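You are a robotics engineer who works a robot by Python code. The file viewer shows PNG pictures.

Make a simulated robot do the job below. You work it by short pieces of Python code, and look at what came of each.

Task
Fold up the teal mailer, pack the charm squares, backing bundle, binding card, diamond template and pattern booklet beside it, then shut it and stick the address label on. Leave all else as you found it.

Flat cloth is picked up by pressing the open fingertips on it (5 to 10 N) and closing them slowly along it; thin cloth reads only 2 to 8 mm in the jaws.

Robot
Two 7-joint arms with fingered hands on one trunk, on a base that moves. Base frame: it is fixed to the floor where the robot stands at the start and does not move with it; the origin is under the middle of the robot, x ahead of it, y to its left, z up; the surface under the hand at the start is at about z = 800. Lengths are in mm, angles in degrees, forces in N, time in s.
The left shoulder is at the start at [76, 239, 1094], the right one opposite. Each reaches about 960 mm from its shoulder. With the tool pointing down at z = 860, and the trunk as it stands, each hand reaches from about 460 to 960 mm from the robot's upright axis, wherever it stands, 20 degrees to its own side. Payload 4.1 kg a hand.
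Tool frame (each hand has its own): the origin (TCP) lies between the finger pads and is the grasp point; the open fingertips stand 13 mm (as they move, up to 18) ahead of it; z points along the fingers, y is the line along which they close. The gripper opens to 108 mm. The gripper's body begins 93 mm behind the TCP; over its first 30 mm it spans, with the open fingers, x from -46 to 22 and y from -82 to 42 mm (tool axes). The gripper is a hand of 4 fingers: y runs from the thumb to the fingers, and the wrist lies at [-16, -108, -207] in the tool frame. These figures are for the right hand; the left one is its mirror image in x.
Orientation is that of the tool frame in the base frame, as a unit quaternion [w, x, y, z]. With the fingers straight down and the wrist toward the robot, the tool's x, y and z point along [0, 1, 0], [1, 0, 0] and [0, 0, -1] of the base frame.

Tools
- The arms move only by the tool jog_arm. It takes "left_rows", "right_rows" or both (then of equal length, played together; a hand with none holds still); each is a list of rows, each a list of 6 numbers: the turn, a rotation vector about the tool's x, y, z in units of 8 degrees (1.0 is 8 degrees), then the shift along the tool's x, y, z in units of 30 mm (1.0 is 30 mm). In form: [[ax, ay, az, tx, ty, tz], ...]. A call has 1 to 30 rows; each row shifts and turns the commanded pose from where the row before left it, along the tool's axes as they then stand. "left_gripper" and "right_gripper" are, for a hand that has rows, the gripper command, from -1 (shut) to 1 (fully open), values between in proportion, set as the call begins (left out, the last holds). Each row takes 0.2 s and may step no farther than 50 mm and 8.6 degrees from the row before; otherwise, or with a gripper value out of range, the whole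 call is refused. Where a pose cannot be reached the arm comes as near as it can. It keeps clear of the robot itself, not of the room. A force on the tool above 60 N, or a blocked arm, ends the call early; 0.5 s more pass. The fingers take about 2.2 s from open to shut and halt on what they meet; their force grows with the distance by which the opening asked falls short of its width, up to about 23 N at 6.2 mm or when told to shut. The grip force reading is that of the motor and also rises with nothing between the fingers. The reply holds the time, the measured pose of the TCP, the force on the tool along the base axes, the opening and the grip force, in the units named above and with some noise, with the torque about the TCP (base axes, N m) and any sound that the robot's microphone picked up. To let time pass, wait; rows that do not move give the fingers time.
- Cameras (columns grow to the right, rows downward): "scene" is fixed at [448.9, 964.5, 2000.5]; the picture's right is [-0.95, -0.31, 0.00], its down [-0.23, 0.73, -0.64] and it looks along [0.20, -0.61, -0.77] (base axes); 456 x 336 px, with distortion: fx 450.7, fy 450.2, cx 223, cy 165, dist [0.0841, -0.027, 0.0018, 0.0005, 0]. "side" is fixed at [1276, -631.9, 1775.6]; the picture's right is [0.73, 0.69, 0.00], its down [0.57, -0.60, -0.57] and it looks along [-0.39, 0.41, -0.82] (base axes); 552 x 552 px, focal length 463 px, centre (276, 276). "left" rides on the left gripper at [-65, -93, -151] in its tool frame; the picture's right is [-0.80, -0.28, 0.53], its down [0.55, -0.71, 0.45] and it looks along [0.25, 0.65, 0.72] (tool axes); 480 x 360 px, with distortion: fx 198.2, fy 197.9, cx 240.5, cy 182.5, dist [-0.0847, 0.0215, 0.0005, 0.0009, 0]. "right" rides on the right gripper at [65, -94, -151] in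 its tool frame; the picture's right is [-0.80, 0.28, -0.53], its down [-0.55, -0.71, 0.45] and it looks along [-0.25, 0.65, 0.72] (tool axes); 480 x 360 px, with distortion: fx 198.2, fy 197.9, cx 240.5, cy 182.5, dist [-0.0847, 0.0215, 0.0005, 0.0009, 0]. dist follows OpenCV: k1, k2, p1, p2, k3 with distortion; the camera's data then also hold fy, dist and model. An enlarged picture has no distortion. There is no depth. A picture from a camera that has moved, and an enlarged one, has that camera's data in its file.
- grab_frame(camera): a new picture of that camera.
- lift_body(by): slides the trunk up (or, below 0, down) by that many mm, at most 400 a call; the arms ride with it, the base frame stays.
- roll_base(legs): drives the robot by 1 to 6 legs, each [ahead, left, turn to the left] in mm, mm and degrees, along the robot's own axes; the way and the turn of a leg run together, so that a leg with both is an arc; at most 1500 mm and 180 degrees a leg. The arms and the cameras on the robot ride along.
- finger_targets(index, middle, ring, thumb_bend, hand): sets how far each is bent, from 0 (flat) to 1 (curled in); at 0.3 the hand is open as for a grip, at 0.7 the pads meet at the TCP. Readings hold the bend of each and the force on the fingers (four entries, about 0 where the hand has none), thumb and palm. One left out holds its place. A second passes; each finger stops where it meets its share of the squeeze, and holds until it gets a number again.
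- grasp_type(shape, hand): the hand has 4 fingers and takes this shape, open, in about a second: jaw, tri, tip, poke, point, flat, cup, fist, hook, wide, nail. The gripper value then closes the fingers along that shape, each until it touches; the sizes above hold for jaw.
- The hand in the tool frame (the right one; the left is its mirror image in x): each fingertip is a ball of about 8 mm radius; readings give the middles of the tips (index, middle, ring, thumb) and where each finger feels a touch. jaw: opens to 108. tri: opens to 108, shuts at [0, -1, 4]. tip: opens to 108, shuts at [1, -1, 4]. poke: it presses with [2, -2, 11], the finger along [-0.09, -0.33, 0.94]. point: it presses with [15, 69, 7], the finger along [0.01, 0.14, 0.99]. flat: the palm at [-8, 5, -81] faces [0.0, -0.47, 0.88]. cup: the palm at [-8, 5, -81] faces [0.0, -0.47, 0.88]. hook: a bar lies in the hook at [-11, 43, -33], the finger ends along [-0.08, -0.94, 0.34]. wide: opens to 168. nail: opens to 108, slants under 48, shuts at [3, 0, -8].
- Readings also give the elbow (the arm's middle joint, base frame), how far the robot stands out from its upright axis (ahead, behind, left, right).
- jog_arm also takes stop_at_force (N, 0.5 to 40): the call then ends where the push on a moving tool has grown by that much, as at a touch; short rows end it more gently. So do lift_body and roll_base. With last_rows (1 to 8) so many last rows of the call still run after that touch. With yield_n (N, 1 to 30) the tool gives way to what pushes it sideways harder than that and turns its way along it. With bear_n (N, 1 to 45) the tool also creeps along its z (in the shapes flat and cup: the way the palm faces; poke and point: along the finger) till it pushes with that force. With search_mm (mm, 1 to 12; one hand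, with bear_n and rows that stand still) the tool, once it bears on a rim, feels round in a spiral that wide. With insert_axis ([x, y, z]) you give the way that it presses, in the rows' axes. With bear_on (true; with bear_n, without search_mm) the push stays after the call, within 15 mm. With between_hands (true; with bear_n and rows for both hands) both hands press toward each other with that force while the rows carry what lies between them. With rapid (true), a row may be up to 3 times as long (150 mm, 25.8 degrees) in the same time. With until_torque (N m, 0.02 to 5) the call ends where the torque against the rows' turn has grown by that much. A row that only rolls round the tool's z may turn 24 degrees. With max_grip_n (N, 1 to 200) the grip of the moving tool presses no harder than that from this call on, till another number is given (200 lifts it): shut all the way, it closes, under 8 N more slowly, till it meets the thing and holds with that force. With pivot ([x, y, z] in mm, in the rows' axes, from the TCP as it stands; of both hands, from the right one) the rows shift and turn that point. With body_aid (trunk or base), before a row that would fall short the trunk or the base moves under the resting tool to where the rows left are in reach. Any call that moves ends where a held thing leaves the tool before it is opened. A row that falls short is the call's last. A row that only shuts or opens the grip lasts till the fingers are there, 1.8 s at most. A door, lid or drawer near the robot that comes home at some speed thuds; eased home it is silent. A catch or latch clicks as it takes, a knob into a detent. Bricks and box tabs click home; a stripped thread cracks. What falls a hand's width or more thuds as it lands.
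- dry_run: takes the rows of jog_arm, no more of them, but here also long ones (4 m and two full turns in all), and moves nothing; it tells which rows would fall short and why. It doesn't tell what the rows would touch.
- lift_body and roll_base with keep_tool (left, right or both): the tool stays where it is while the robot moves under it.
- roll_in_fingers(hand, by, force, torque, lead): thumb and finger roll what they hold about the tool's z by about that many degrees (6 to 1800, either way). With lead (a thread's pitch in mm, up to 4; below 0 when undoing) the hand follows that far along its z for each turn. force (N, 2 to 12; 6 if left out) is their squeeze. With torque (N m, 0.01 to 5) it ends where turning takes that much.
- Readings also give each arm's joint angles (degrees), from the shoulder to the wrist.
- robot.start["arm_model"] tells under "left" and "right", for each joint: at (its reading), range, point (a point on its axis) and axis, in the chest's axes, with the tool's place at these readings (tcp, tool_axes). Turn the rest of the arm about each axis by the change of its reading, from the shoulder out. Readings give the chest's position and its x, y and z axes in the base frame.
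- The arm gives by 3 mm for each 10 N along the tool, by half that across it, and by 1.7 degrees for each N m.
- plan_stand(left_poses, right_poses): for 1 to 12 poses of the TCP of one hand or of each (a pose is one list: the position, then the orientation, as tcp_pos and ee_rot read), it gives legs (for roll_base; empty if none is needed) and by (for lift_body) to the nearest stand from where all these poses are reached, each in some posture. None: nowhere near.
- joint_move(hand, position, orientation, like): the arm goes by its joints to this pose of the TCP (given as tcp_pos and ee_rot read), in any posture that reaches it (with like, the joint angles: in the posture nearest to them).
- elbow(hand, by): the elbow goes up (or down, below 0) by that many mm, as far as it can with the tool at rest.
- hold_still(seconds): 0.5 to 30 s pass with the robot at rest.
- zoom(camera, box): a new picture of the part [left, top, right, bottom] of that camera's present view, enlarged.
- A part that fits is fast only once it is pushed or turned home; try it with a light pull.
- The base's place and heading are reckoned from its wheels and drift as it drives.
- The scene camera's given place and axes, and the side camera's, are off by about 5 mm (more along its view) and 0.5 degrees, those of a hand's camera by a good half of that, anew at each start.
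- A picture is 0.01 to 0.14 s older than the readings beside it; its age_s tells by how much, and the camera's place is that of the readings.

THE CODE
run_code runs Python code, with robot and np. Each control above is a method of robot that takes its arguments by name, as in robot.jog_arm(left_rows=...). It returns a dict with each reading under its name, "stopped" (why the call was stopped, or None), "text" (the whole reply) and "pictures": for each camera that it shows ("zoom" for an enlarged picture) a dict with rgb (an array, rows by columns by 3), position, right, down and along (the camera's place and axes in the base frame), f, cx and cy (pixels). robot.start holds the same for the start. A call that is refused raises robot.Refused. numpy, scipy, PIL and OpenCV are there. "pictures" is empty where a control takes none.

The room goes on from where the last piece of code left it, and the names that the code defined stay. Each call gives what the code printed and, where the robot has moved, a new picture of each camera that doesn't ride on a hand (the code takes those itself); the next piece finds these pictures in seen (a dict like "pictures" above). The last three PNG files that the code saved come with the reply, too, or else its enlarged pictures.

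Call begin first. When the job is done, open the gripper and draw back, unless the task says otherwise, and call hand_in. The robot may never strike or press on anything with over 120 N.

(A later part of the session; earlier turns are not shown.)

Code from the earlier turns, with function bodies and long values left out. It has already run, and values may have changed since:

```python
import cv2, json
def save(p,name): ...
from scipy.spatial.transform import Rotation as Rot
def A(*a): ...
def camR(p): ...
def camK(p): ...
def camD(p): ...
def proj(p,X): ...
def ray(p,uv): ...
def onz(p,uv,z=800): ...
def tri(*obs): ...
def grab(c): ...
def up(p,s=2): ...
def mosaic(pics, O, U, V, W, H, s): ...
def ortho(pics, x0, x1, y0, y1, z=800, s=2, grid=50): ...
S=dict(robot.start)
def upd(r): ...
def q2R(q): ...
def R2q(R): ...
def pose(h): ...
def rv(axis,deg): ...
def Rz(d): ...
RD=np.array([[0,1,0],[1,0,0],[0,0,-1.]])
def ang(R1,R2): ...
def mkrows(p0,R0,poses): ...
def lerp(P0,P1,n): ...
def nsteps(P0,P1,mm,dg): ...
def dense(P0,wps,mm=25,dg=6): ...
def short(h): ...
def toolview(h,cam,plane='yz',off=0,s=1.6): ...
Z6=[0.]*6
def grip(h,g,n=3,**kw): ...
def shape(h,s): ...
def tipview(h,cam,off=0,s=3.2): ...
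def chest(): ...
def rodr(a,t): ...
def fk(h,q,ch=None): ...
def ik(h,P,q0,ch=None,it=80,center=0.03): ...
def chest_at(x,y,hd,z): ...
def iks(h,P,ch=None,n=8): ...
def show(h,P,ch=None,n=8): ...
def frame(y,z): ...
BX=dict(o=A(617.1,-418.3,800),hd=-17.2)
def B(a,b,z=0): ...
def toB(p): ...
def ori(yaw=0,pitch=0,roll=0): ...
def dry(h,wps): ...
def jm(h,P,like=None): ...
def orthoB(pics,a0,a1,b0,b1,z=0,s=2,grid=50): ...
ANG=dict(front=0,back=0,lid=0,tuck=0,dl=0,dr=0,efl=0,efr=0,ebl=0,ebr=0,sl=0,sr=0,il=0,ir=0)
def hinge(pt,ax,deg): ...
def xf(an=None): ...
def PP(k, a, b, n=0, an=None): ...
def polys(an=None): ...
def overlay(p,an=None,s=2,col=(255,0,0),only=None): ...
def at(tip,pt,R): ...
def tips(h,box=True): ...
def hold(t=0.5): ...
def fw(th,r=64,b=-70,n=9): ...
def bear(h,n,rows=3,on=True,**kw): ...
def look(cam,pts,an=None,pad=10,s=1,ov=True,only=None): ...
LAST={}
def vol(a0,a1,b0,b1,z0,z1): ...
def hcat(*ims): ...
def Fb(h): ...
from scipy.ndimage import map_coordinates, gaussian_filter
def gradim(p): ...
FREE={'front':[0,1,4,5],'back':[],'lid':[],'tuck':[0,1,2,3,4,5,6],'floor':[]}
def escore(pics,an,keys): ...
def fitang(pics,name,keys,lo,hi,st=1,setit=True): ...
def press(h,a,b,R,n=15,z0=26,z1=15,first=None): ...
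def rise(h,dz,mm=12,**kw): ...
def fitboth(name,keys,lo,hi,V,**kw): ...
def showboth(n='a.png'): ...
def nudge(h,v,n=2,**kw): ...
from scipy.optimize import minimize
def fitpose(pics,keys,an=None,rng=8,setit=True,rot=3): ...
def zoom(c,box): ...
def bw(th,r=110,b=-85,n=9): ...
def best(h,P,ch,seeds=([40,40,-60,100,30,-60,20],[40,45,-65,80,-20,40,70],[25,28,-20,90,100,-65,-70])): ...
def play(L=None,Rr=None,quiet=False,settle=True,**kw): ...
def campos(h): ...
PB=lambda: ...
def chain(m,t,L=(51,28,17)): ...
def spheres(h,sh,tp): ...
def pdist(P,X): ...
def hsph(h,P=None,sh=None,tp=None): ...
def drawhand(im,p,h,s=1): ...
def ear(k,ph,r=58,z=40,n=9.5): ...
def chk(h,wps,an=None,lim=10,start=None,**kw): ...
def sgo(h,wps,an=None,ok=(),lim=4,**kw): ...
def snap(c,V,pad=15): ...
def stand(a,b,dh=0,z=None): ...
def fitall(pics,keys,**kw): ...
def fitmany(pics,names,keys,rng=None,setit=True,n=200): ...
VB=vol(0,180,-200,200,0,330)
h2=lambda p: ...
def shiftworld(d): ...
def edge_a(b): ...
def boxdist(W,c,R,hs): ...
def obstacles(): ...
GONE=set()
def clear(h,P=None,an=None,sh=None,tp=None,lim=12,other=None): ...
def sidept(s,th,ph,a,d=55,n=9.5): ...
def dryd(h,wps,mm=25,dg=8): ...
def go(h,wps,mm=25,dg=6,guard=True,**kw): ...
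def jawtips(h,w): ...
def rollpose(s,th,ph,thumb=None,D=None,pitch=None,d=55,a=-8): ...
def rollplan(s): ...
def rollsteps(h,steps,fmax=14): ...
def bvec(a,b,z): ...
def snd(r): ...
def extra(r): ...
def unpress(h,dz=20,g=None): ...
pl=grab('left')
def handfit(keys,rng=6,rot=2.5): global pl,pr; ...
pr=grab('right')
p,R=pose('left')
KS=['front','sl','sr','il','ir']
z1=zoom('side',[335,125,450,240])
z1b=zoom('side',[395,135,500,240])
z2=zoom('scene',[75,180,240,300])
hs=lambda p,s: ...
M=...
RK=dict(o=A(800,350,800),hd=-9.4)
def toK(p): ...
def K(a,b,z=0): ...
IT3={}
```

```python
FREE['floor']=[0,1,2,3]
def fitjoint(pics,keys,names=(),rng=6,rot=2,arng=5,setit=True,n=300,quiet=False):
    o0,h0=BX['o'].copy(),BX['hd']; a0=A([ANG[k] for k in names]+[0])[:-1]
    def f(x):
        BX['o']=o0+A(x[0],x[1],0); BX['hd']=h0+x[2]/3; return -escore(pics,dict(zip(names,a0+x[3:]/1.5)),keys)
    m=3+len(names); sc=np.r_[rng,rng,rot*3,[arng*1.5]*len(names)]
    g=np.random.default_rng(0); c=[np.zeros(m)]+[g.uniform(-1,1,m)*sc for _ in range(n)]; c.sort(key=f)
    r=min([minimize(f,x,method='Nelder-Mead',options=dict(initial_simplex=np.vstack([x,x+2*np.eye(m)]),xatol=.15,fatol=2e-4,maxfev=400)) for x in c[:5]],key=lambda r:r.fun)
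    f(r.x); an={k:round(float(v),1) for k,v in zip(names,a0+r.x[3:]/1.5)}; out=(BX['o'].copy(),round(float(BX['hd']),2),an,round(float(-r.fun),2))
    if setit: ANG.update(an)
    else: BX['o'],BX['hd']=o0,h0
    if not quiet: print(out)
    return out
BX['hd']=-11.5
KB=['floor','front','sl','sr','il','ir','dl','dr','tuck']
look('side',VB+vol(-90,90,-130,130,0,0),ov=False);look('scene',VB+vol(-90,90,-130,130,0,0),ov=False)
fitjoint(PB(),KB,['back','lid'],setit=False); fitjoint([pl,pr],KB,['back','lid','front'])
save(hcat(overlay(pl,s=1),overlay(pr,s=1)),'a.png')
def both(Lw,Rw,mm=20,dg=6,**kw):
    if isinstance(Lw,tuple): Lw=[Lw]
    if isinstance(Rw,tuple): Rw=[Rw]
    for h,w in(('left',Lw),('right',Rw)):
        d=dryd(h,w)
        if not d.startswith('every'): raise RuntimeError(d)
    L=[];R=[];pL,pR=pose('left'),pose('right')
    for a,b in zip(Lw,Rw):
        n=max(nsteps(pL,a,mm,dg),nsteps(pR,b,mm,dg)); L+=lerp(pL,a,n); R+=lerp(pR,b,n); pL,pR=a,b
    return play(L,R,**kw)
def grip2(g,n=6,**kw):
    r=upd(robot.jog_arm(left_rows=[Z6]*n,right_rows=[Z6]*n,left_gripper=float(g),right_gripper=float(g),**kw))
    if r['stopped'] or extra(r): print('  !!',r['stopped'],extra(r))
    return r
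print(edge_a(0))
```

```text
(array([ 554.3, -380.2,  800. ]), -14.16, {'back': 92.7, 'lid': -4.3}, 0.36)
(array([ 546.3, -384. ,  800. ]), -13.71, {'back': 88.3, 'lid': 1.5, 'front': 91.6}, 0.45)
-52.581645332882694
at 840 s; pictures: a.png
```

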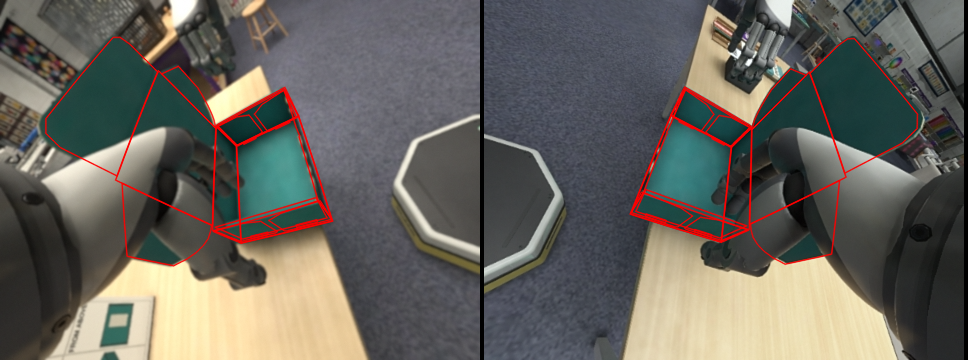

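```python
BX.update(o=A(549,-383,800),hd=-13.8); ANG.update(back=89,lid=0,front=89)
grip2(-0.3,4)
both([(B(-12,124.5,125),ori(-90)),(B(-12,124.5,50),ori(-90))],[(B(-12,-124.5,125),ori(90)),(B(-12,-124.5,50),ori(90))],mm=15)
grip2(-1,7,max_grip_n=10); print(Fb('left'),Fb('right'))
tl=toB(pose('left')[0]);tr=toB(pose('right')[0])
BX.update(o=A(614,-400,800),hd=-9.4)
both((B(*tl),ori(-90)),(B(*tr),ori(90)),mm=5,dg=1)
grip2(-0.3,4,max_grip_n=200)
both([(B(-12,124.5,130),ori(-90)),(B(-30,170,170),ori(-70))],[(B(-12,-124.5,130),ori(90)),(B(-30,-170,170),ori(70))],mm=15,quiet=True)
def boxfit(names=('back','lid','front'),keys=None,rng=6,rot=2,fixed=True):
    global pl,pr
    keys=keys or KB; pl=grab('left');pr=grab('right')
    fitjoint([pl,pr],keys,list(names),rng=rng,rot=rot)
    save(hcat(overlay(pl,s=1),overlay(pr,s=1)),'a.png')
    if fixed:
        V=vol(-90,130,-200,200,0,0)+vol(60,130,-120,120,325,330); look('side',V,ov=False);look('scene',V,ov=False); fitjoint(PB(),keys,[],setit=False); showboth('b.png')
boxfit()
```

```text
L box [-10.2 123.8  49.7] Fb [ 1.1  0.6 -0.6] w 38.2 j [50, 49, -61, 80, -75, 60, 111] err 1.9mm 0.5deg
R box [ -12.1 -124.    48.6] Fb [-0.   0.9  0.2] w 38.4 j [48, 48, -58, 88, -85, 55, 129] err 1.5mm 0.6deg
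[-0.3 -4.8  0.3] [1.4 3.8 0.6]
L box [-10.  123.5  49.4] Fb [-0.3 -3.9  1.2] w 4.3 j [54, 44, -61, 68, -73, 62, 109] err 1.6mm 0.5deg
R box [ -14.1 -123.8   49.5] Fb [-0.5  5.   2.6] w 2.6 j [53, 41, -57, 68, -77, 63, 112] err 1.7mm 0.4deg
(array([ 610.8, -402.1,  800. ]), -9.1, {'back': 88.6, 'lid': 1.5, 'front': 92.2}, 0.47)
(array([ 615.3, -396.2,  800. ]), -9.29, {}, 0.35)
at 859 s; pictures: scene, side, a.png, b.png
```

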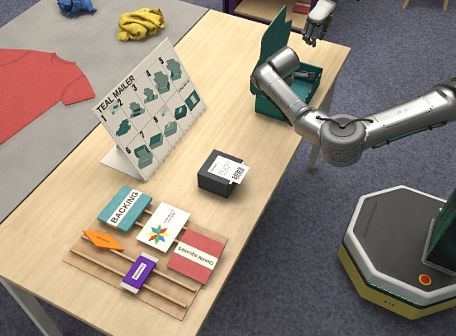

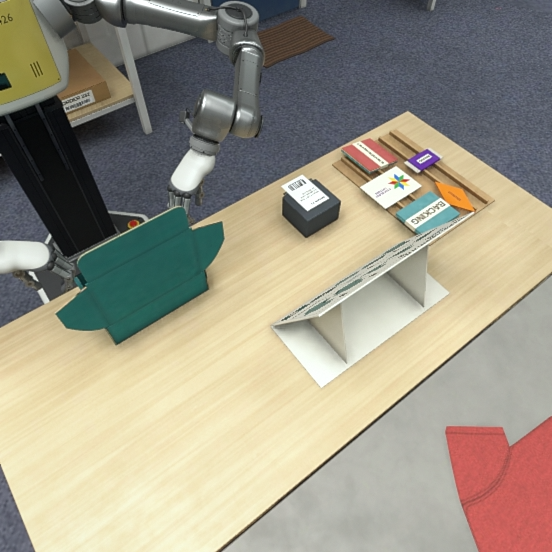

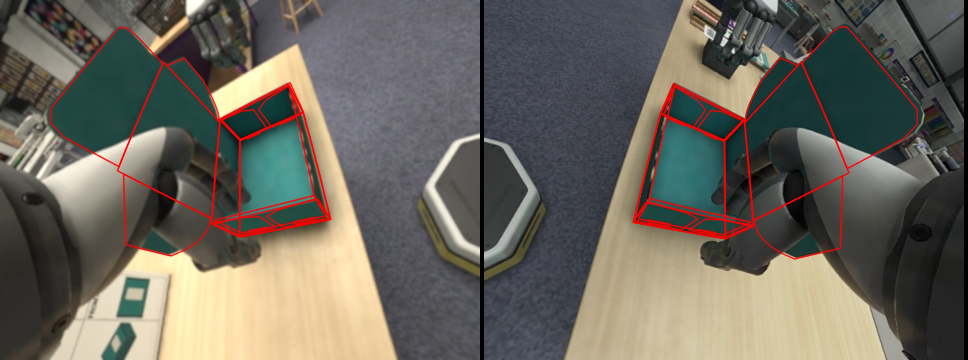

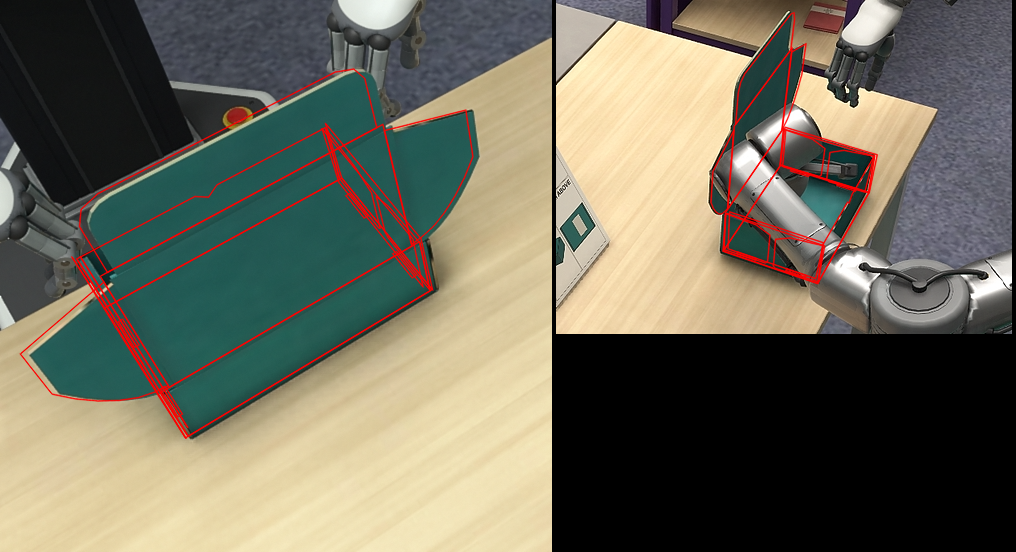

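```python
BX.update(o=A(612.5,-400,800),hd=-9.2); ANG.update(back=89,lid=0.5,front=90)
def RP(x,y,z,yaw=0,pitch=0):
    X,Y,hd=S['robot x, y, heading']; return (A(X,Y,0)+Rz(hd)@A(x,y,z),Rz(hd+yaw)@RD@rv([1,0,0],-pitch))
def oriK(yaw=0,pitch=0,roll=0): return Rz(RK['hd']+yaw)@RD@rv([0,1,0],roll)@rv([1,0,0],-pitch)
both(RP(470,170,1050,-70,0),RP(340,-330,1060,55,10),mm=25,quiet=True)
def drive(target,order='side',hd=-9.4):
    x,y,h=S['robot x, y, heading']; d=(A(target)-A(x,y,0))@Rz(h)
    legs=[[0,float(d[1]),0],[float(d[0]),0,0]] if order=='side' else [[float(d[0]),0,0],[0,float(d[1]),0]]
    if abs(hd-h)>1.5: legs.append([0,0,float(hd-h)])
    legs=[l for l in legs if max(map(abs,l))>1.4]
    r=upd(robot.roll_base(legs=legs)); hold()
    if r['stopped'] or extra(r): print('  !!',r['stopped'],extra(r))
    print(S['robot x, y, heading'])
drive(K(-520,-160))
shape('left','wide'); print(S['left_fingertips'],S['left_gripper_width'])
go('left',(K(-85,70,170),oriK(-90,0)))
def orthoK(pics,a0,a1,b0,b1,z=0,s=3,grid=20):
    sv=dict(BX); BX.update(RK)
    try: return orthoB(pics,a0,a1,b0,b1,z,s,grid)
    finally: BX.update(sv)
def drawK(p,s=2,im=None,items=None):
    im=up(p,s).copy() if im is None else im
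    for k,X in IT3.items():
        if len(X)<3 or (items and k not in items) or k in GONE: continue
        X=np.array([K(*x) for x in X]); X=np.vstack([np.linspace(X[i],X[(i+1)%len(X)],6) for i in range(len(X))])
        uv=(proj(p,X)+.5)*s-.5
        if (uv>-3000).all(): cv2.polylines(im,[np.round(uv).astype(np.int32)],True,(0,255,0),1,cv2.LINE_AA)
    return im
IT3['ba']=np.vstack([IT3['ba'],IT3['ba'][0]+IT3['ba'][2]-IT3['ba'][1]])
pl=grab('left'); save(drawK(pl),'a.png')
```

```text
[259.1, 265.6, -9.1]
[[-8.0, 88.7, -17.4], [9.3, 90.7, -17.7], [26.7, 89.1, -20.2], [10.0, -87.5, -12.6]] 157.0
L box [-17.7 839.7 168.1] Fb [-0.5 -0.1  0.1] w 168.0 j [42, 81, -53, 115, -68, 56, 121] err 2.9mm 0.4deg
at 873 s; pictures: scene, side, a.png
```

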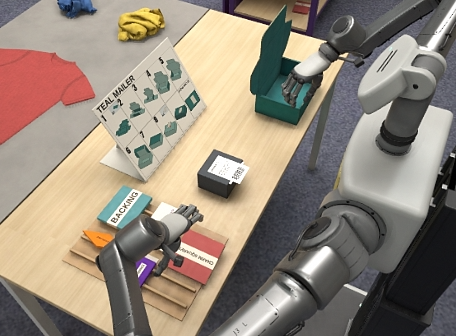

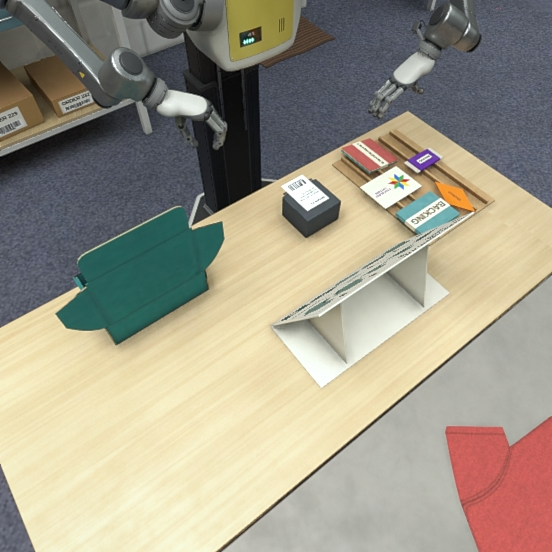

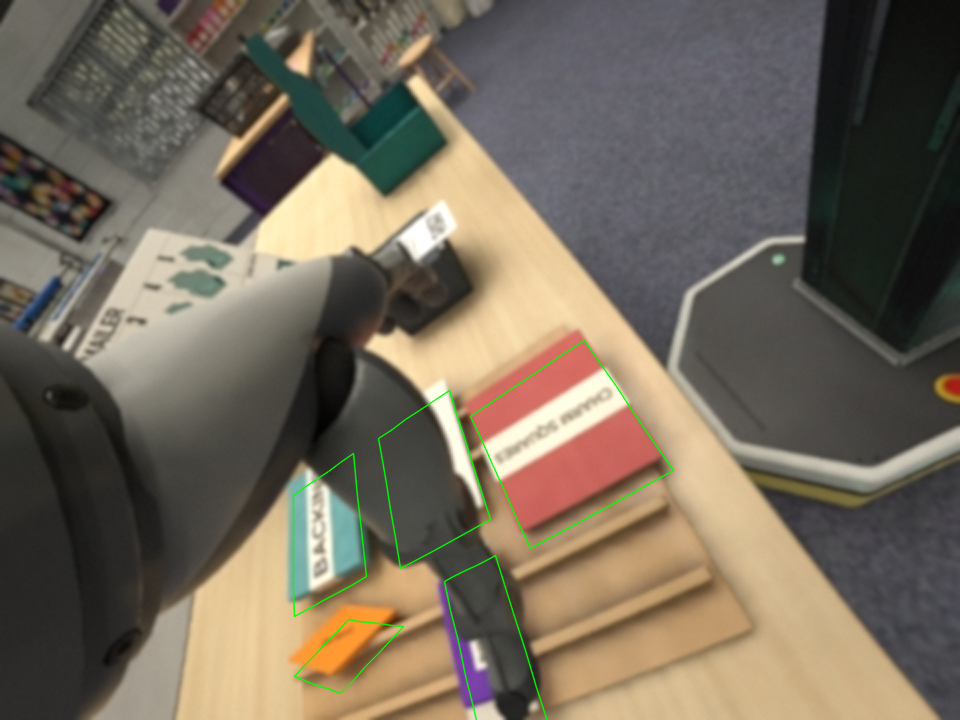

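```python
def pscore(pics,PL):
    A0=[];D0=[]
    for X in PL:
        for i in range(len(X) if len(X)>2 else 1):
            a,b=X[i],X[(i+1)%len(X)]; m=max(2,int(np.linalg.norm(b-a)/4)); A0.append(np.linspace(a,b,m)); D0.append(np.tile((b-a)/np.linalg.norm(b-a),(m,1)))
    A0=np.vstack(A0);D0=np.vstack(D0); tot=0
    for p in pics:
        gx,gy=gradim(p); uv=proj(p,A0); d=proj(p,A0+D0)-uv; d/=np.linalg.norm(d,axis=1,keepdims=True)+1e-9; v=0
        for c in range(3): v=v+(map_coordinates(gx[...,c],uv[:,::-1].T,order=1)*-d[:,1]+map_coordinates(gy[...,c],uv[:,::-1].T,order=1)*d[:,0])**2
        tot+=np.minimum(np.sqrt(v),1.0).mean()
    return tot/len(pics)
def fitK(pics,items,rng=20,rot=1.2,setit=True):
    o0,h0=RK['o'].copy(),RK['hd']
    def f(x):
        RK['o']=o0+A(x[0],x[1],0); RK['hd']=h0+x[2]/3; return -pscore(pics,[RK['o']+IT3[k]@Rz(RK['hd']).T for k in items])
    g=np.random.default_rng(0); c=[np.zeros(3)]+[g.uniform(-1,1,3)*A(rng,rng,rot*3) for _ in range(700)]; c.sort(key=f)
    r=min([minimize(f,x,method='Nelder-Mead',options=dict(initial_simplex=np.vstack([x,x+1.5*np.eye(3)]),xatol=.1,fatol=1e-4)) for x in c[:6]],key=lambda r:r.fun)
    f(r.x); print(RK['o'],round(RK['hd'],2),round(-r.fun,2))
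    if not setit: RK['o'],RK['hd']=o0,h0
RK0=dict(RK)
fitK([pl],['ch','di','ba','bk'],setit=False)
WT={}
for g in (1,0.8,0.6,0.4):
    grip('left',g,5); WT[g]=np.array(S['left_fingertips']); print(g,S['left_gripper_width'],S['left_fingertips'])
grip('left',0.8,4)
go('left',(K(-20,130,150),oriK(-70,-5))); pl2=grab('left')
fitK([pl2],['ch','di','ba','bk'],setit=False); fitK([pl,pl2],['ch','di','ba','bk'])
save(hcat(drawK(pl,1),drawK(pl2,1)),'a.png')
p,R=pose('left'); save(drawhand(look('side',[p+A(x,y,z) for x in(-60,60) for y in(-110,110) for z in(-10,130)],ov=False).copy(),LAST['side'],'left'),'b.png')
```

```text
[801.2 334.4 800. ] -9.46 0.58
1 168.0 [[-9.1, 91.1, -19.0], [9.6, 92.4, -18.4], [26.7, 92.0, -23.3], [10.8, -90.1, -15.9]]
0.8 150.6 [[-8.5, 82.9, -11.6], [10.3, 84.1, -10.9], [27.3, 82.9, -15.1], [10.8, -82.7, -12.1]]
0.6 133.7 [[-9.2, 75.5, -3.6], [10.0, 74.3, -4.4], [27.3, 76.4, -8.0], [8.3, -74.4, -4.9]]
0.4 116.8 [[-8.7, 66.0, 1.4], [9.8, 65.7, 0.9], [26.3, 66.6, -1.9], [7.8, -66.0, 0.3]]
L box [ 45.6 901.4 150.7] Fb [0.  0.  0.3] w 150.7 j [43, 82, -55, 106, -72, 52, 133] err 1.2mm 0.2deg
[799.1 334.  800. ] -10.36 0.51
[799.3 335.2 800. ] -9.49 0.55
at 883 s; pictures: scene, side, a.png, b.png
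```

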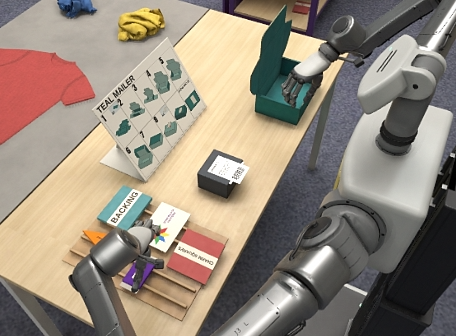

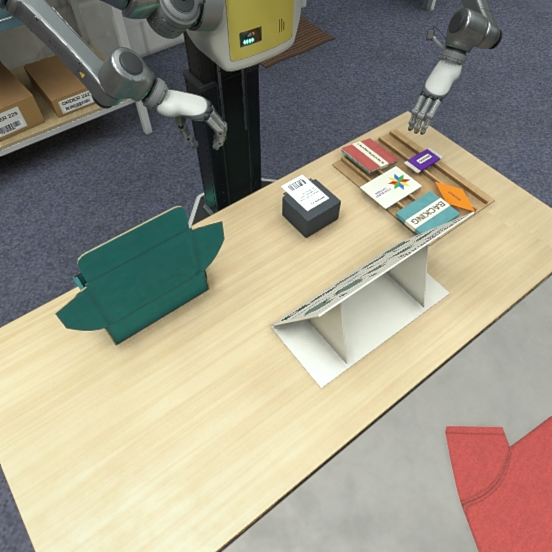

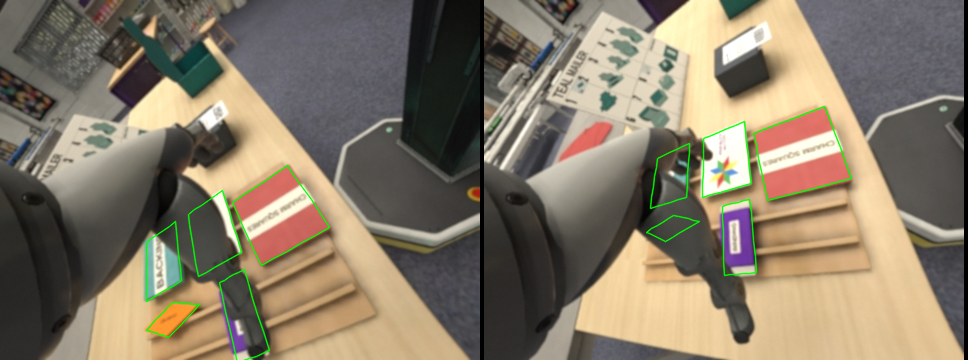

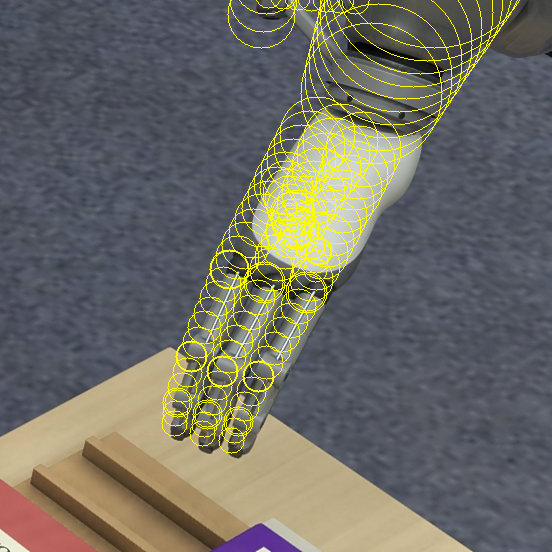

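```python
RK['o']=RK['o']+A(0,2,0)
def tipsK(h): return toK(tips(h,False))
grip('left',0.66,4); TH=A(S['left_fingertips'][3]); print(S['left_fingertips'])
Rg=oriK(-90,8)
go('left',[at(TH,K(-93,85,90),Rg),at(TH,K(-93,85,36),Rg)],mm=15); go('left',at(TH,K(-93,85,36),Rg),mm=5,quiet=True); print(tipsK('left'))
pl=grab('left'); fitK([pl],['ch'],rng=5,setit=False)
V=[K(a,b,z) for a in(-150,-20) for b in(-70,110) for z in(0,50)]
save(drawK(snap('left',V),2,items=['ch']),'a.png'); save(hcat(look('side',V,ov=False),look('scene',V,ov=False)),'b.png')
```

```text
[[-8.6, 77.0, -5.2], [10.4, 77.0, -6.3], [26.9, 77.0, -10.3], [9.2, -75.4, -5.1]]
L box [-37.2 768.2  41.2] Fb [-0.1 -0.3 -0.2] w 138.3 j [31, 66, -59, 110, -75, 43, 115] err 1.7mm 0.6deg
[[-110.9  -65.5   57.1]
 [ -91.9  -65.3   58.1]
 [ -75.4  -64.7   62.1]
 [ -93.5   85.5   36.2]]
[797.4 336.6 800. ] -9.54 0.56
at 891 s; pictures: scene, side, a.png, b.png
```

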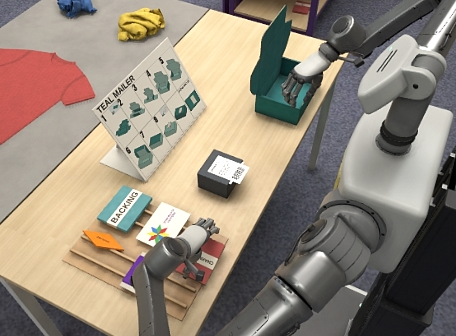

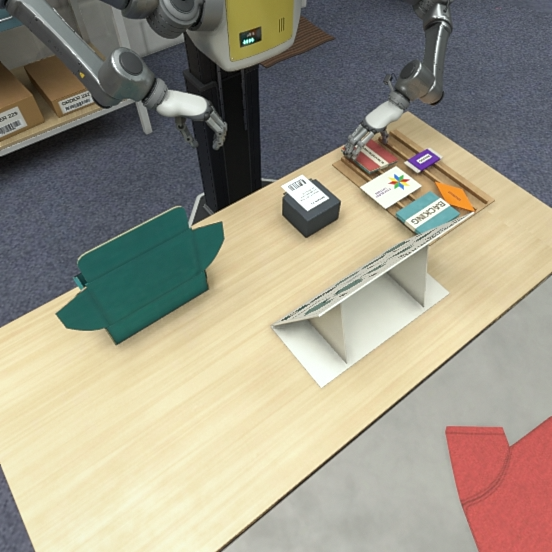

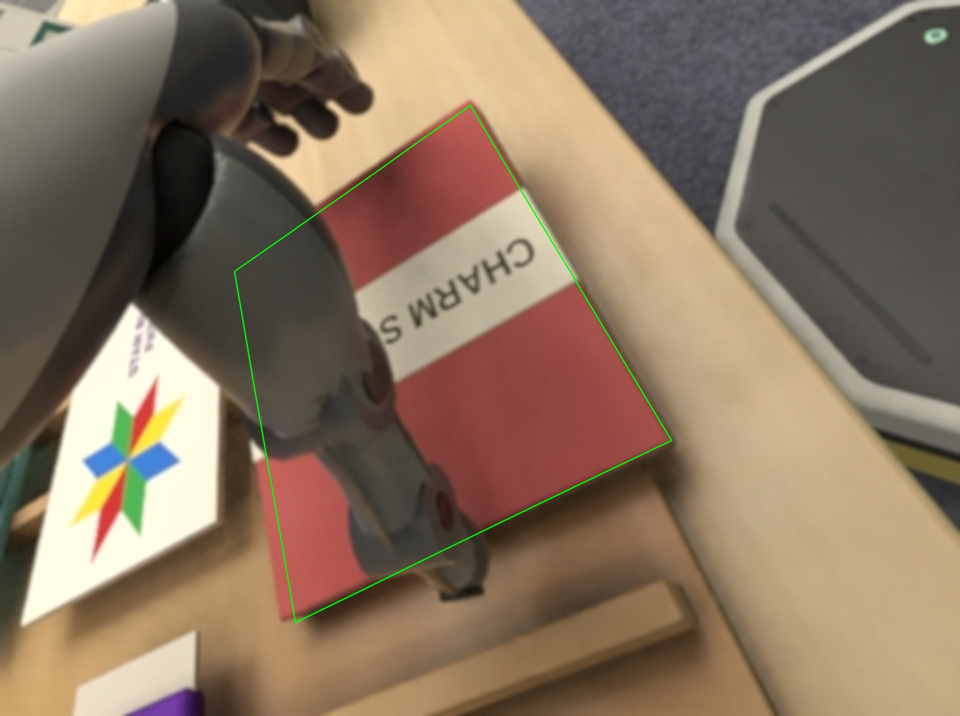

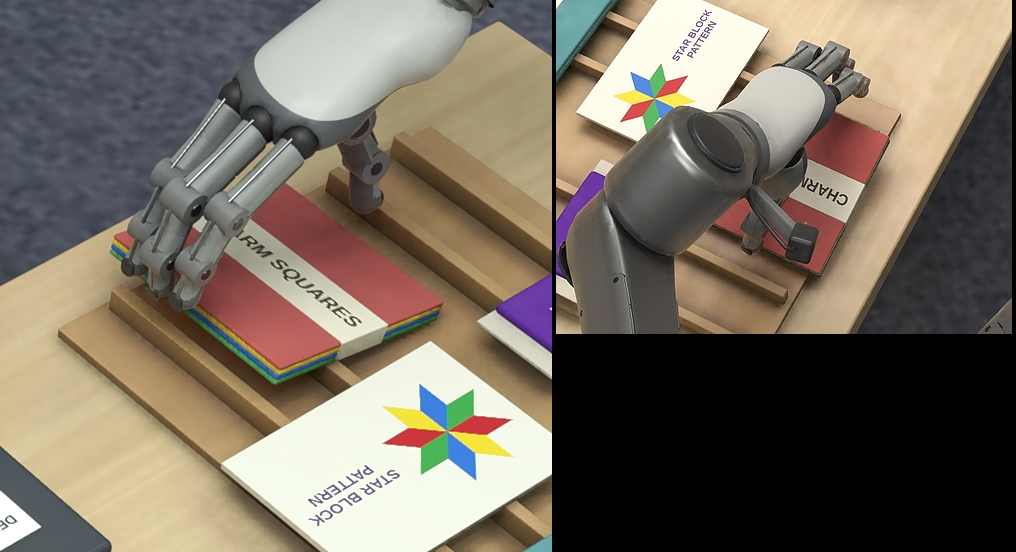

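```python
r=go('left',at(TH,K(-93,85,7),Rg),mm=2.5,stop_at_force=2.5,quiet=True); print(tipsK('left'),S['left_finger forces'])
if tipsK('left')[3][2]<16:
    nudge('left',A(0,0,2.5),2)
    r=grip('left',-1,7,max_grip_n=14); print(S['left_gripper_width'],S['left_finger forces'],S['left_contact_force'],tipsK('left'))
    if S['left_gripper_width']>115:
        rise('left',15,mm=4,quiet=True); print(S['left_gripper_width'],S['left_finger forces'],S['left_mean force'])
save(up(snap('left',V),2),'a.png'); save(hcat(look('side',V,ov=False),look('scene',V,ov=False)),'b.png')
```

```text
!! stopped in row 9 (left hand): the force on the tool changed by as much as was asked; the commanded pose now lies on the row's line, as far along as the tool got []
[[-109.9  -67.2   41.6]
 [ -90.9  -67.    42.6]
 [ -74.4  -66.4   46.6]
 [ -92.6   85.8   20.5]] [0.1, 0.1, 0.0, 0.0, 0.2, 0.0]
at 893 s; pictures: scene, side, a.png, b.png
```

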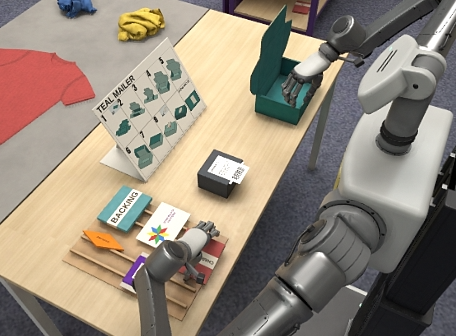

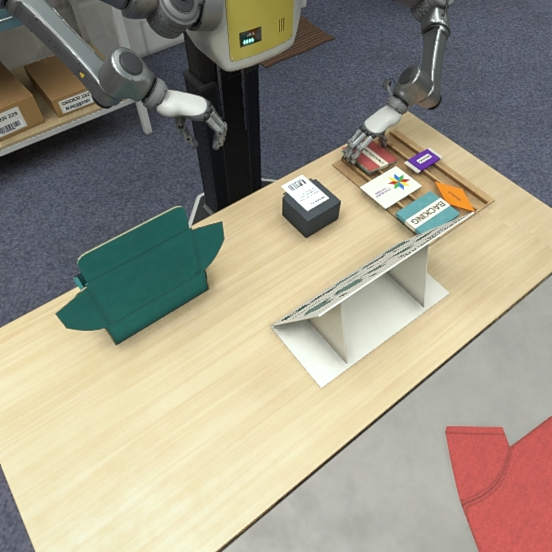

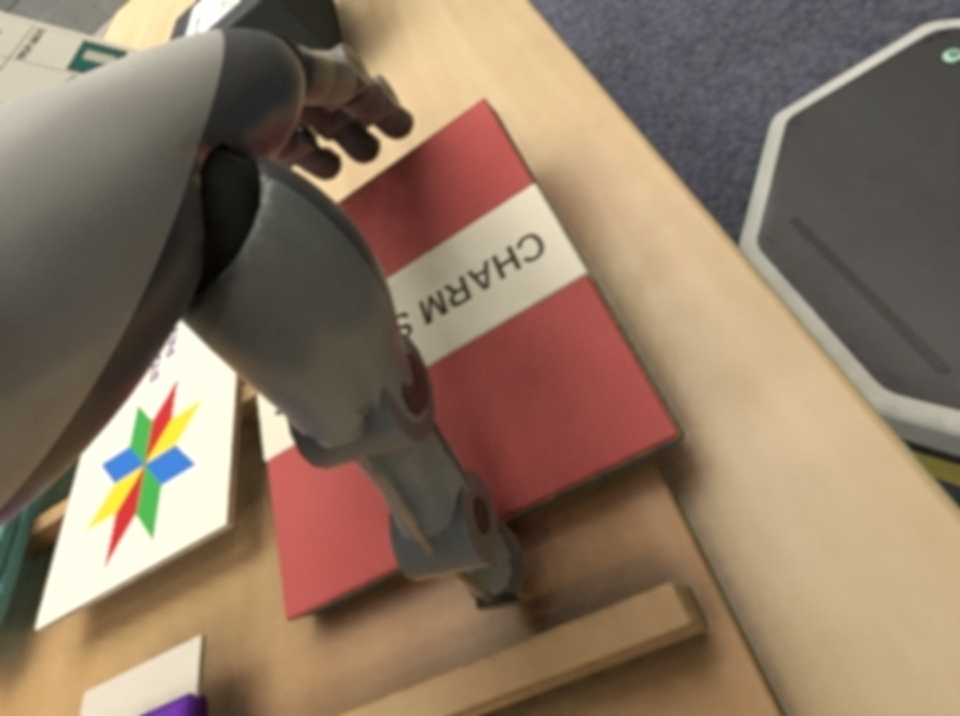

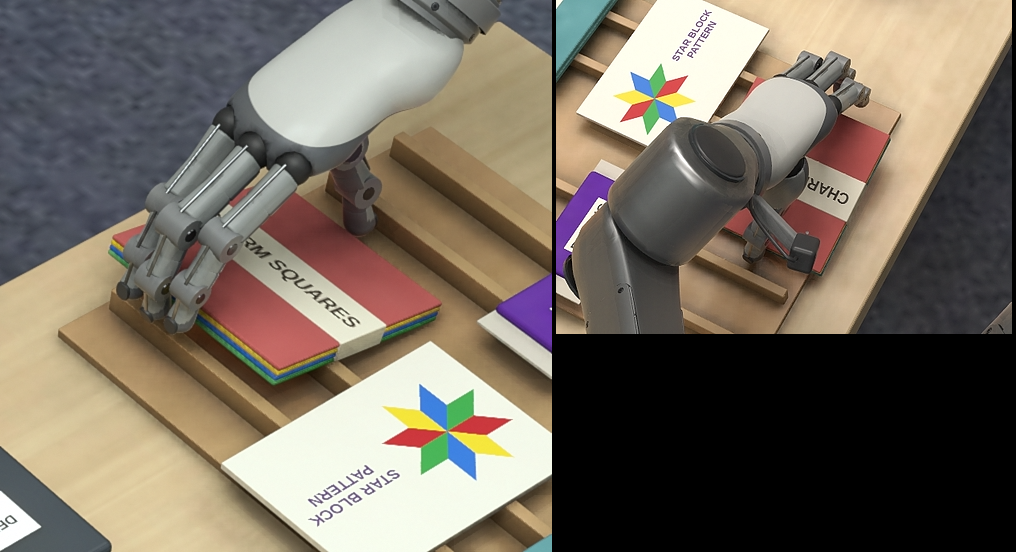

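```python
nudge('left',Rz(RK['hd'])@A(0,2,0),2)
for k in range(8):
    nudge('left',A(0,0,-1.5),2); print(tipsK('left')[3],S['left_finger forces'],A(S['left_contact_force']),S.get('left_touch') if S['left_finger forces'][4]>.5 else '')
    if S['left_finger forces'][4]>1.5: break
```

```text
[-92.8  85.8  18.7] [0.0, 0.0, 0.1, 0.1, 0.1, 0.0] [ 0.1  1.  -0.3] 
[-93.9  86.2  17.2] [0.1, 0.0, 0.0, 0.0, 0.0, 0.1] [ 0.1 -0.3  0.5] 
[-92.9  85.7  16.2] [0.1, 0.0, 0.1, 0.0, 0.0, 0.0] [0.6 0.3 1.2] 
[-92.5  86.4  15.2] [0.0, 0.1, 0.0, 0.0, 0.0, 0.0] [ 0.2  0.4 -0.1] 
[-93.4  86.6  14. ] [0.1, 0.1, 0.0, 0.0, 0.7, 0.0] [-0.1  0.7  0.4] [None, None, None, [8.7, -76.6, 1.7]]
[-93.6  86.2  13. ] [0.1, 0.0, 0.0, 0.0, 1.9, 0.0] [ 0.  -1.1  2.6] [None, None, None, [9.6, -77.6, 2.2]]
at 899 s; pictures: scene, side
```

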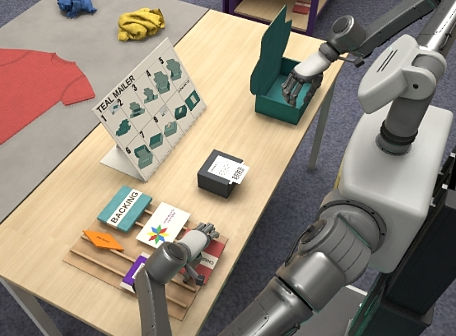

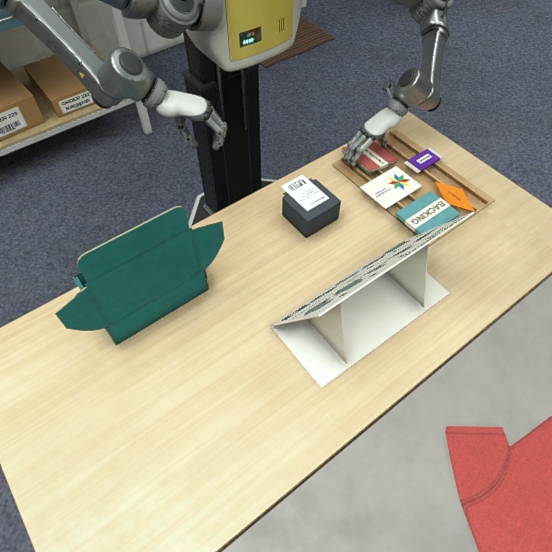

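```python
nudge('left',A(0,0,3.5),2)
r=grip('left',-1,7,max_grip_n=14); print(S['left_gripper_width'],S['left_finger forces'],S['left_contact_force'],tipsK('left'),S.get('left_touch'))
if S['left_gripper_width']>115:
    rise('left',15,mm=4,quiet=True); print(S['left_gripper_width'],S['left_finger forces'],S['left_mean force'],S.get('left_touch'))
save(up(snap('left',V),2),'a.png'); save(hcat(look('side',V,ov=False),look('scene',V,ov=False)),'b.png')
```

```text
127.6 [10.0, 3.5, 2.7, 0.0, 16.3, 0.0] [-0.6, 1.2, 3.0] [[-110.9  -56.2   30.4]
 [ -92.2  -56.6   29.6]
 [ -74.3  -55.6   32.6]
 [ -93.    82.6   15.9]] [[-8.7, 60.0, -11.2], [9.9, 60.4, 0.8], [27.0, 61.2, -2.5], [8.2, -67.1, -7.2]]
126.4 [10.9, 5.1, 2.9, 0.1, 18.7, 0.0] [0.1, -0.1, -0.61] [[-9.5, 60.2, -8.7], [10.6, 60.7, 2.4], [27.6, 61.1, -1.9], [8.2, -67.4, -6.1]]
at 904 s; pictures: scene, side, a.png, b.png
```

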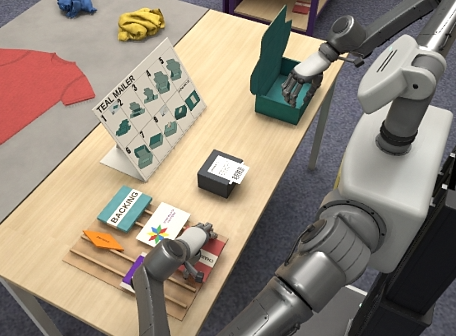

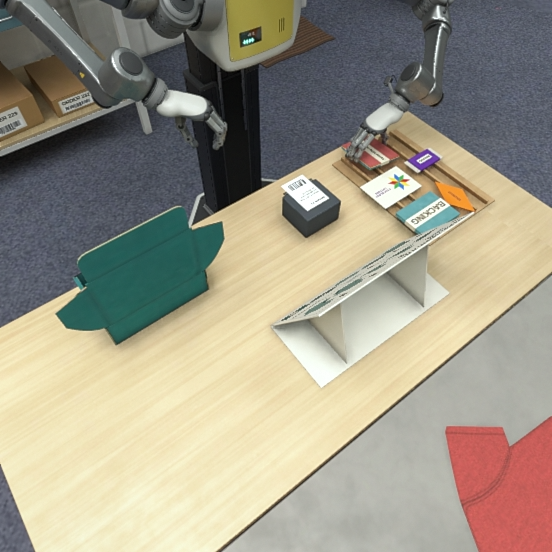

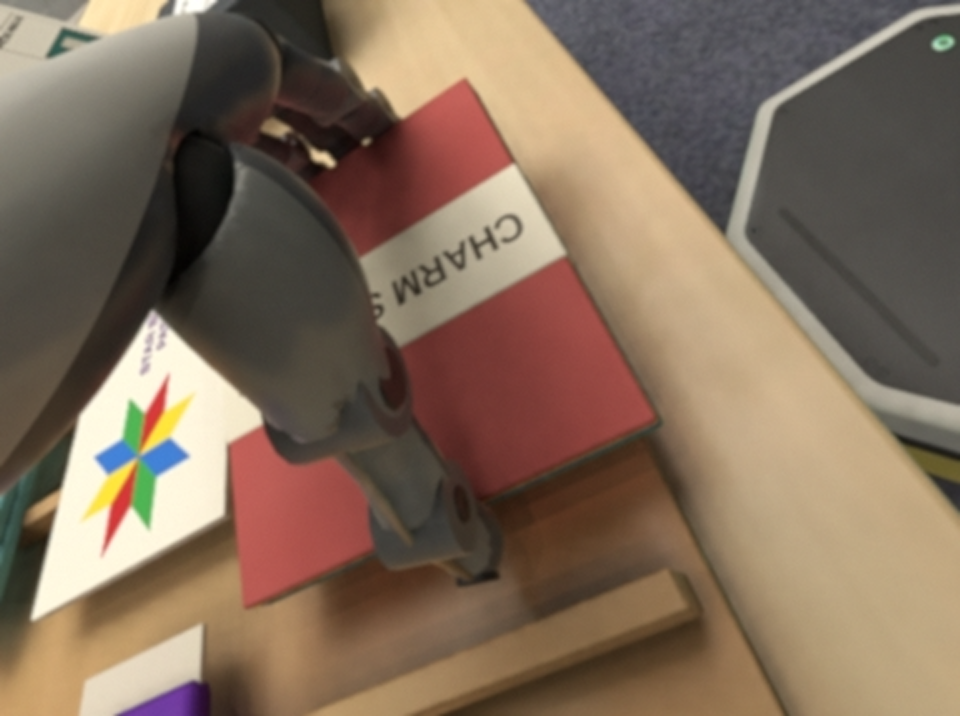

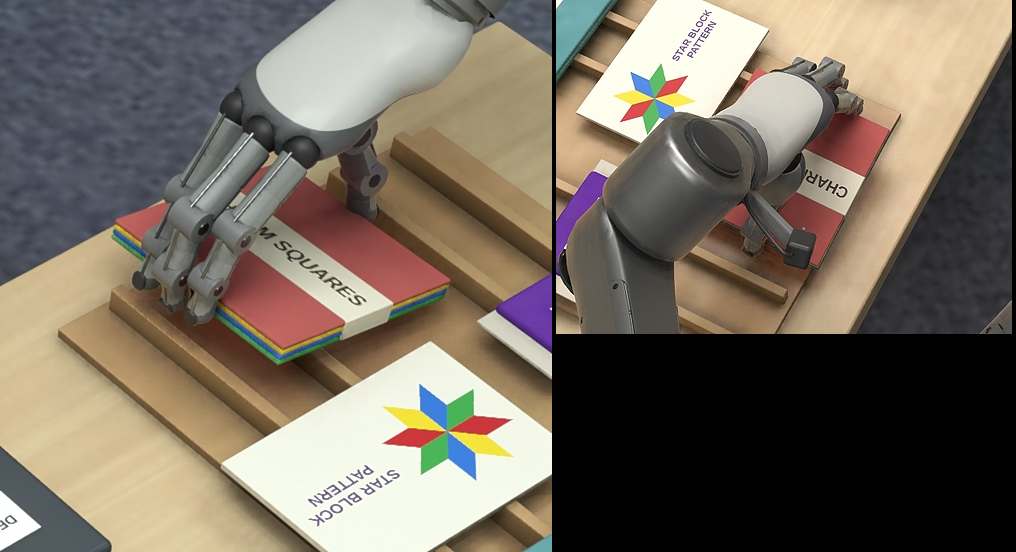

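```python
rise('left',110,mm=12,quiet=True)
go('left',RP(440,150,1000,-85,0),mm=18,dg=4,quiet=True); print(S['left_gripper_width'],S['left_finger forces'])
drive(B(-560,0),order='back')
go('left',(B(-40,110,190),ori(-88,-2)),mm=18,dg=4,quiet=True); go('right',(B(-60,-230,170),ori(65,0)),quiet=True)
boxfit(names=(),rng=14,rot=2,fixed=False); print(S['left_gripper_width'],S['left_finger forces'])
```

```text
126.0 [9.2, 5.7, 2.9, 0.0, 17.8, 0.1]
[59.8, -294.5, -10.5]
(array([ 607.2, -408.4,  800. ]), -9.36, {}, 0.42)
126.2 [6.9, 5.1, 4.3, 0.1, 16.2, 0.1]
at 919 s; pictures: scene, side, a.png
```

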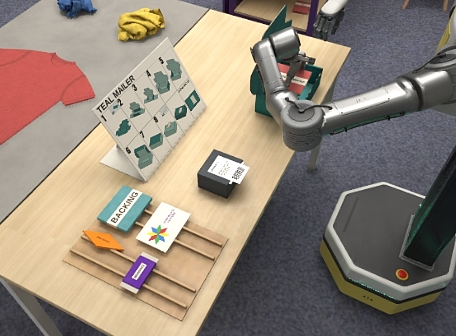

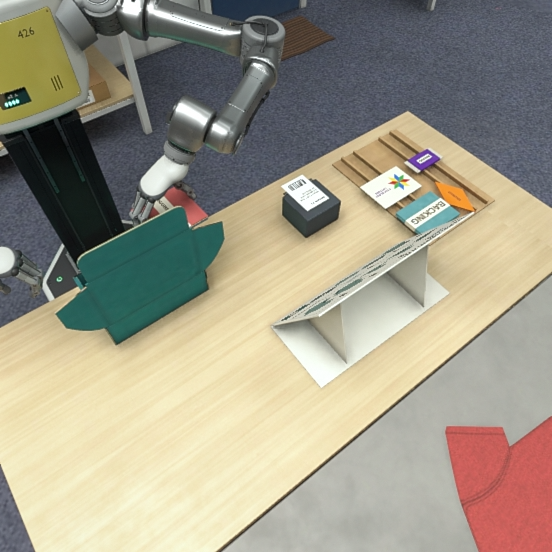

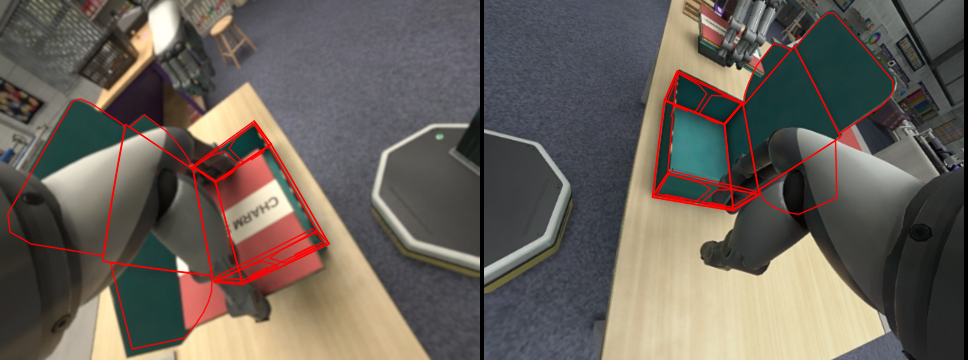

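```python
def fitrigid(pics,poly,P0,rng=(6,6,3,3,3,3),n=400):
    # poly: Nx3 in item frame, P0=(p,R) start; returns fitted (p,R)
    poly=np.array(poly,float)
    def mk(x): return P0[0]+P0[1]@x[:3],P0[1]@Rot.from_rotvec(np.radians(x[3:])).as_matrix()
    def f(x):
        p,R=mk(x); return -pscore(pics,[p+poly@R.T])+0.004*np.sum((x/A(rng))**2)
    g=np.random.default_rng(0); c=[np.zeros(6)]+[g.uniform(-1,1,6)*A(rng) for _ in range(n)]; c.sort(key=f)
    r=min([minimize(f,x,method='Nelder-Mead',options=dict(initial_simplex=np.vstack([x,x+1.2*np.eye(6)]),xatol=.1,fatol=2e-4,maxfev=500)) for x in c[:5]],key=lambda r:r.fun)
    print('fit',r.x,round(-r.fun,2)); return mk(r.x)
def rect(la,lb): return [(la/2,lb/2,0),(la/2,-lb/2,0),(-la/2,-lb/2,0),(-la/2,lb/2,0)]
def drawpoly(im,p,X,s=1,col=(0,255,0)):
    X=np.vstack([np.linspace(X[i],X[(i+1)%len(X)],6) for i in range(len(X))]); uv=(proj(p,X)+.5)*s-.5
    if (uv>-3000).all(): cv2.polylines(im,[np.round(uv).astype(np.int32)],True,col,1,cv2.LINE_AA)
    return im
TI=np.array([[1,0,0],[0,-1,0],[0,0,-1.]])  # item frame (z up) in the left tool frame
p,R=pose('left'); PO=np.array(rect(127,127))
Pi=fitrigid([pl,pr],PO,(p+R@A(17,-3.5,-8),R@TI))
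HELD=(R.T@(Pi[0]-p),R.T@Pi[1]); print(HELD[0],np.degrees(Rot.from_matrix(TI.T@HELD[1]).as_rotvec()))
save(hcat(drawpoly(up(pl,1).copy(),pl,Pi[0]+PO@Pi[1].T),drawpoly(pr['rgb'].copy(),pr,Pi[0]+PO@Pi[1].T)),'b.png')
def itempose(a,b,z,yaw=0):
    R=Rz(BX['hd']+yaw)@HELD[1].T; return B(a,b,z)-R@HELD[0],R
for z in (130,60,22):
    P=itempose(11,0,z); print(z,toB(P[0]),clear('left',P,lim=15))
```

```text
fit [-1.3  0.9 -1.5 -1.4 -1.7  1.4] 0.74
[15.7 -4.4 -6.5] [-1.4 -1.7  1.4]
130 [ -4.9  -3.9 123.8] ['tuck:flange 13']
60 [-4.9 -3.9 53.8] ['lid:flange 13', 'tuck:flange 12']
22 [-4.9 -3.9 15.8] ['floor:mid3 2', 'lid:flange 11', 'dl:flange 14', 'table:mid3 5']
at 919 s; pictures: b.png
```

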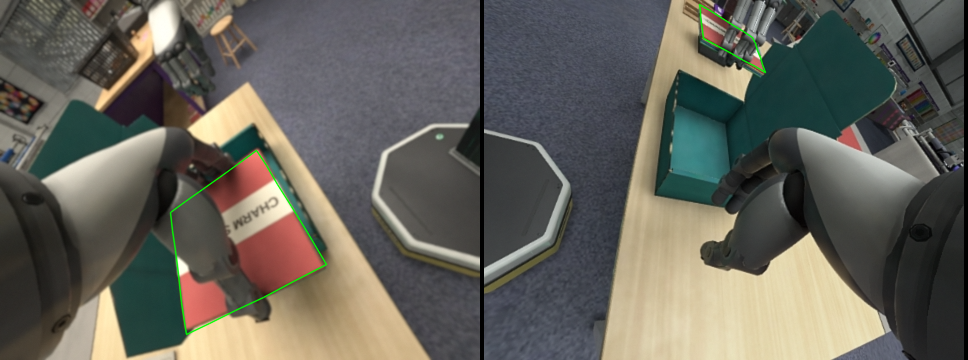

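```python
go('left',[itempose(0,30,160),itempose(8,0,105)],mm=12,dg=3)
V=vol(-90,130,-200,260,0,0)+vol(60,130,-120,220,325,330)
look('side',V,ov=False);look('scene',V,ov=False); save(hcat(LAST['side']['rgb'],LAST['scene']['rgb']),'a.png')
pr=grab('right'); save(overlay(pr),'b.png'); print(toB(S['left_elbow']),toB(fk('left',S['left_joint angles'])[2][4:]))
```

```text
L box [-7.7 -4.9 99.5] Fb [ 0.5 -0.2 -0.8] w 126.2 j [62, 37, -67, 86, -85, 57, 140] err 1.2mm 0.4deg
[-131.5  397.6  321.6] [[-51.7 322.6 303.9]
 [ 12.7  98.  309.7]
 [ 10.9  66.1 265. ]]
at 924 s; pictures: scene, side, a.png, b.png
```

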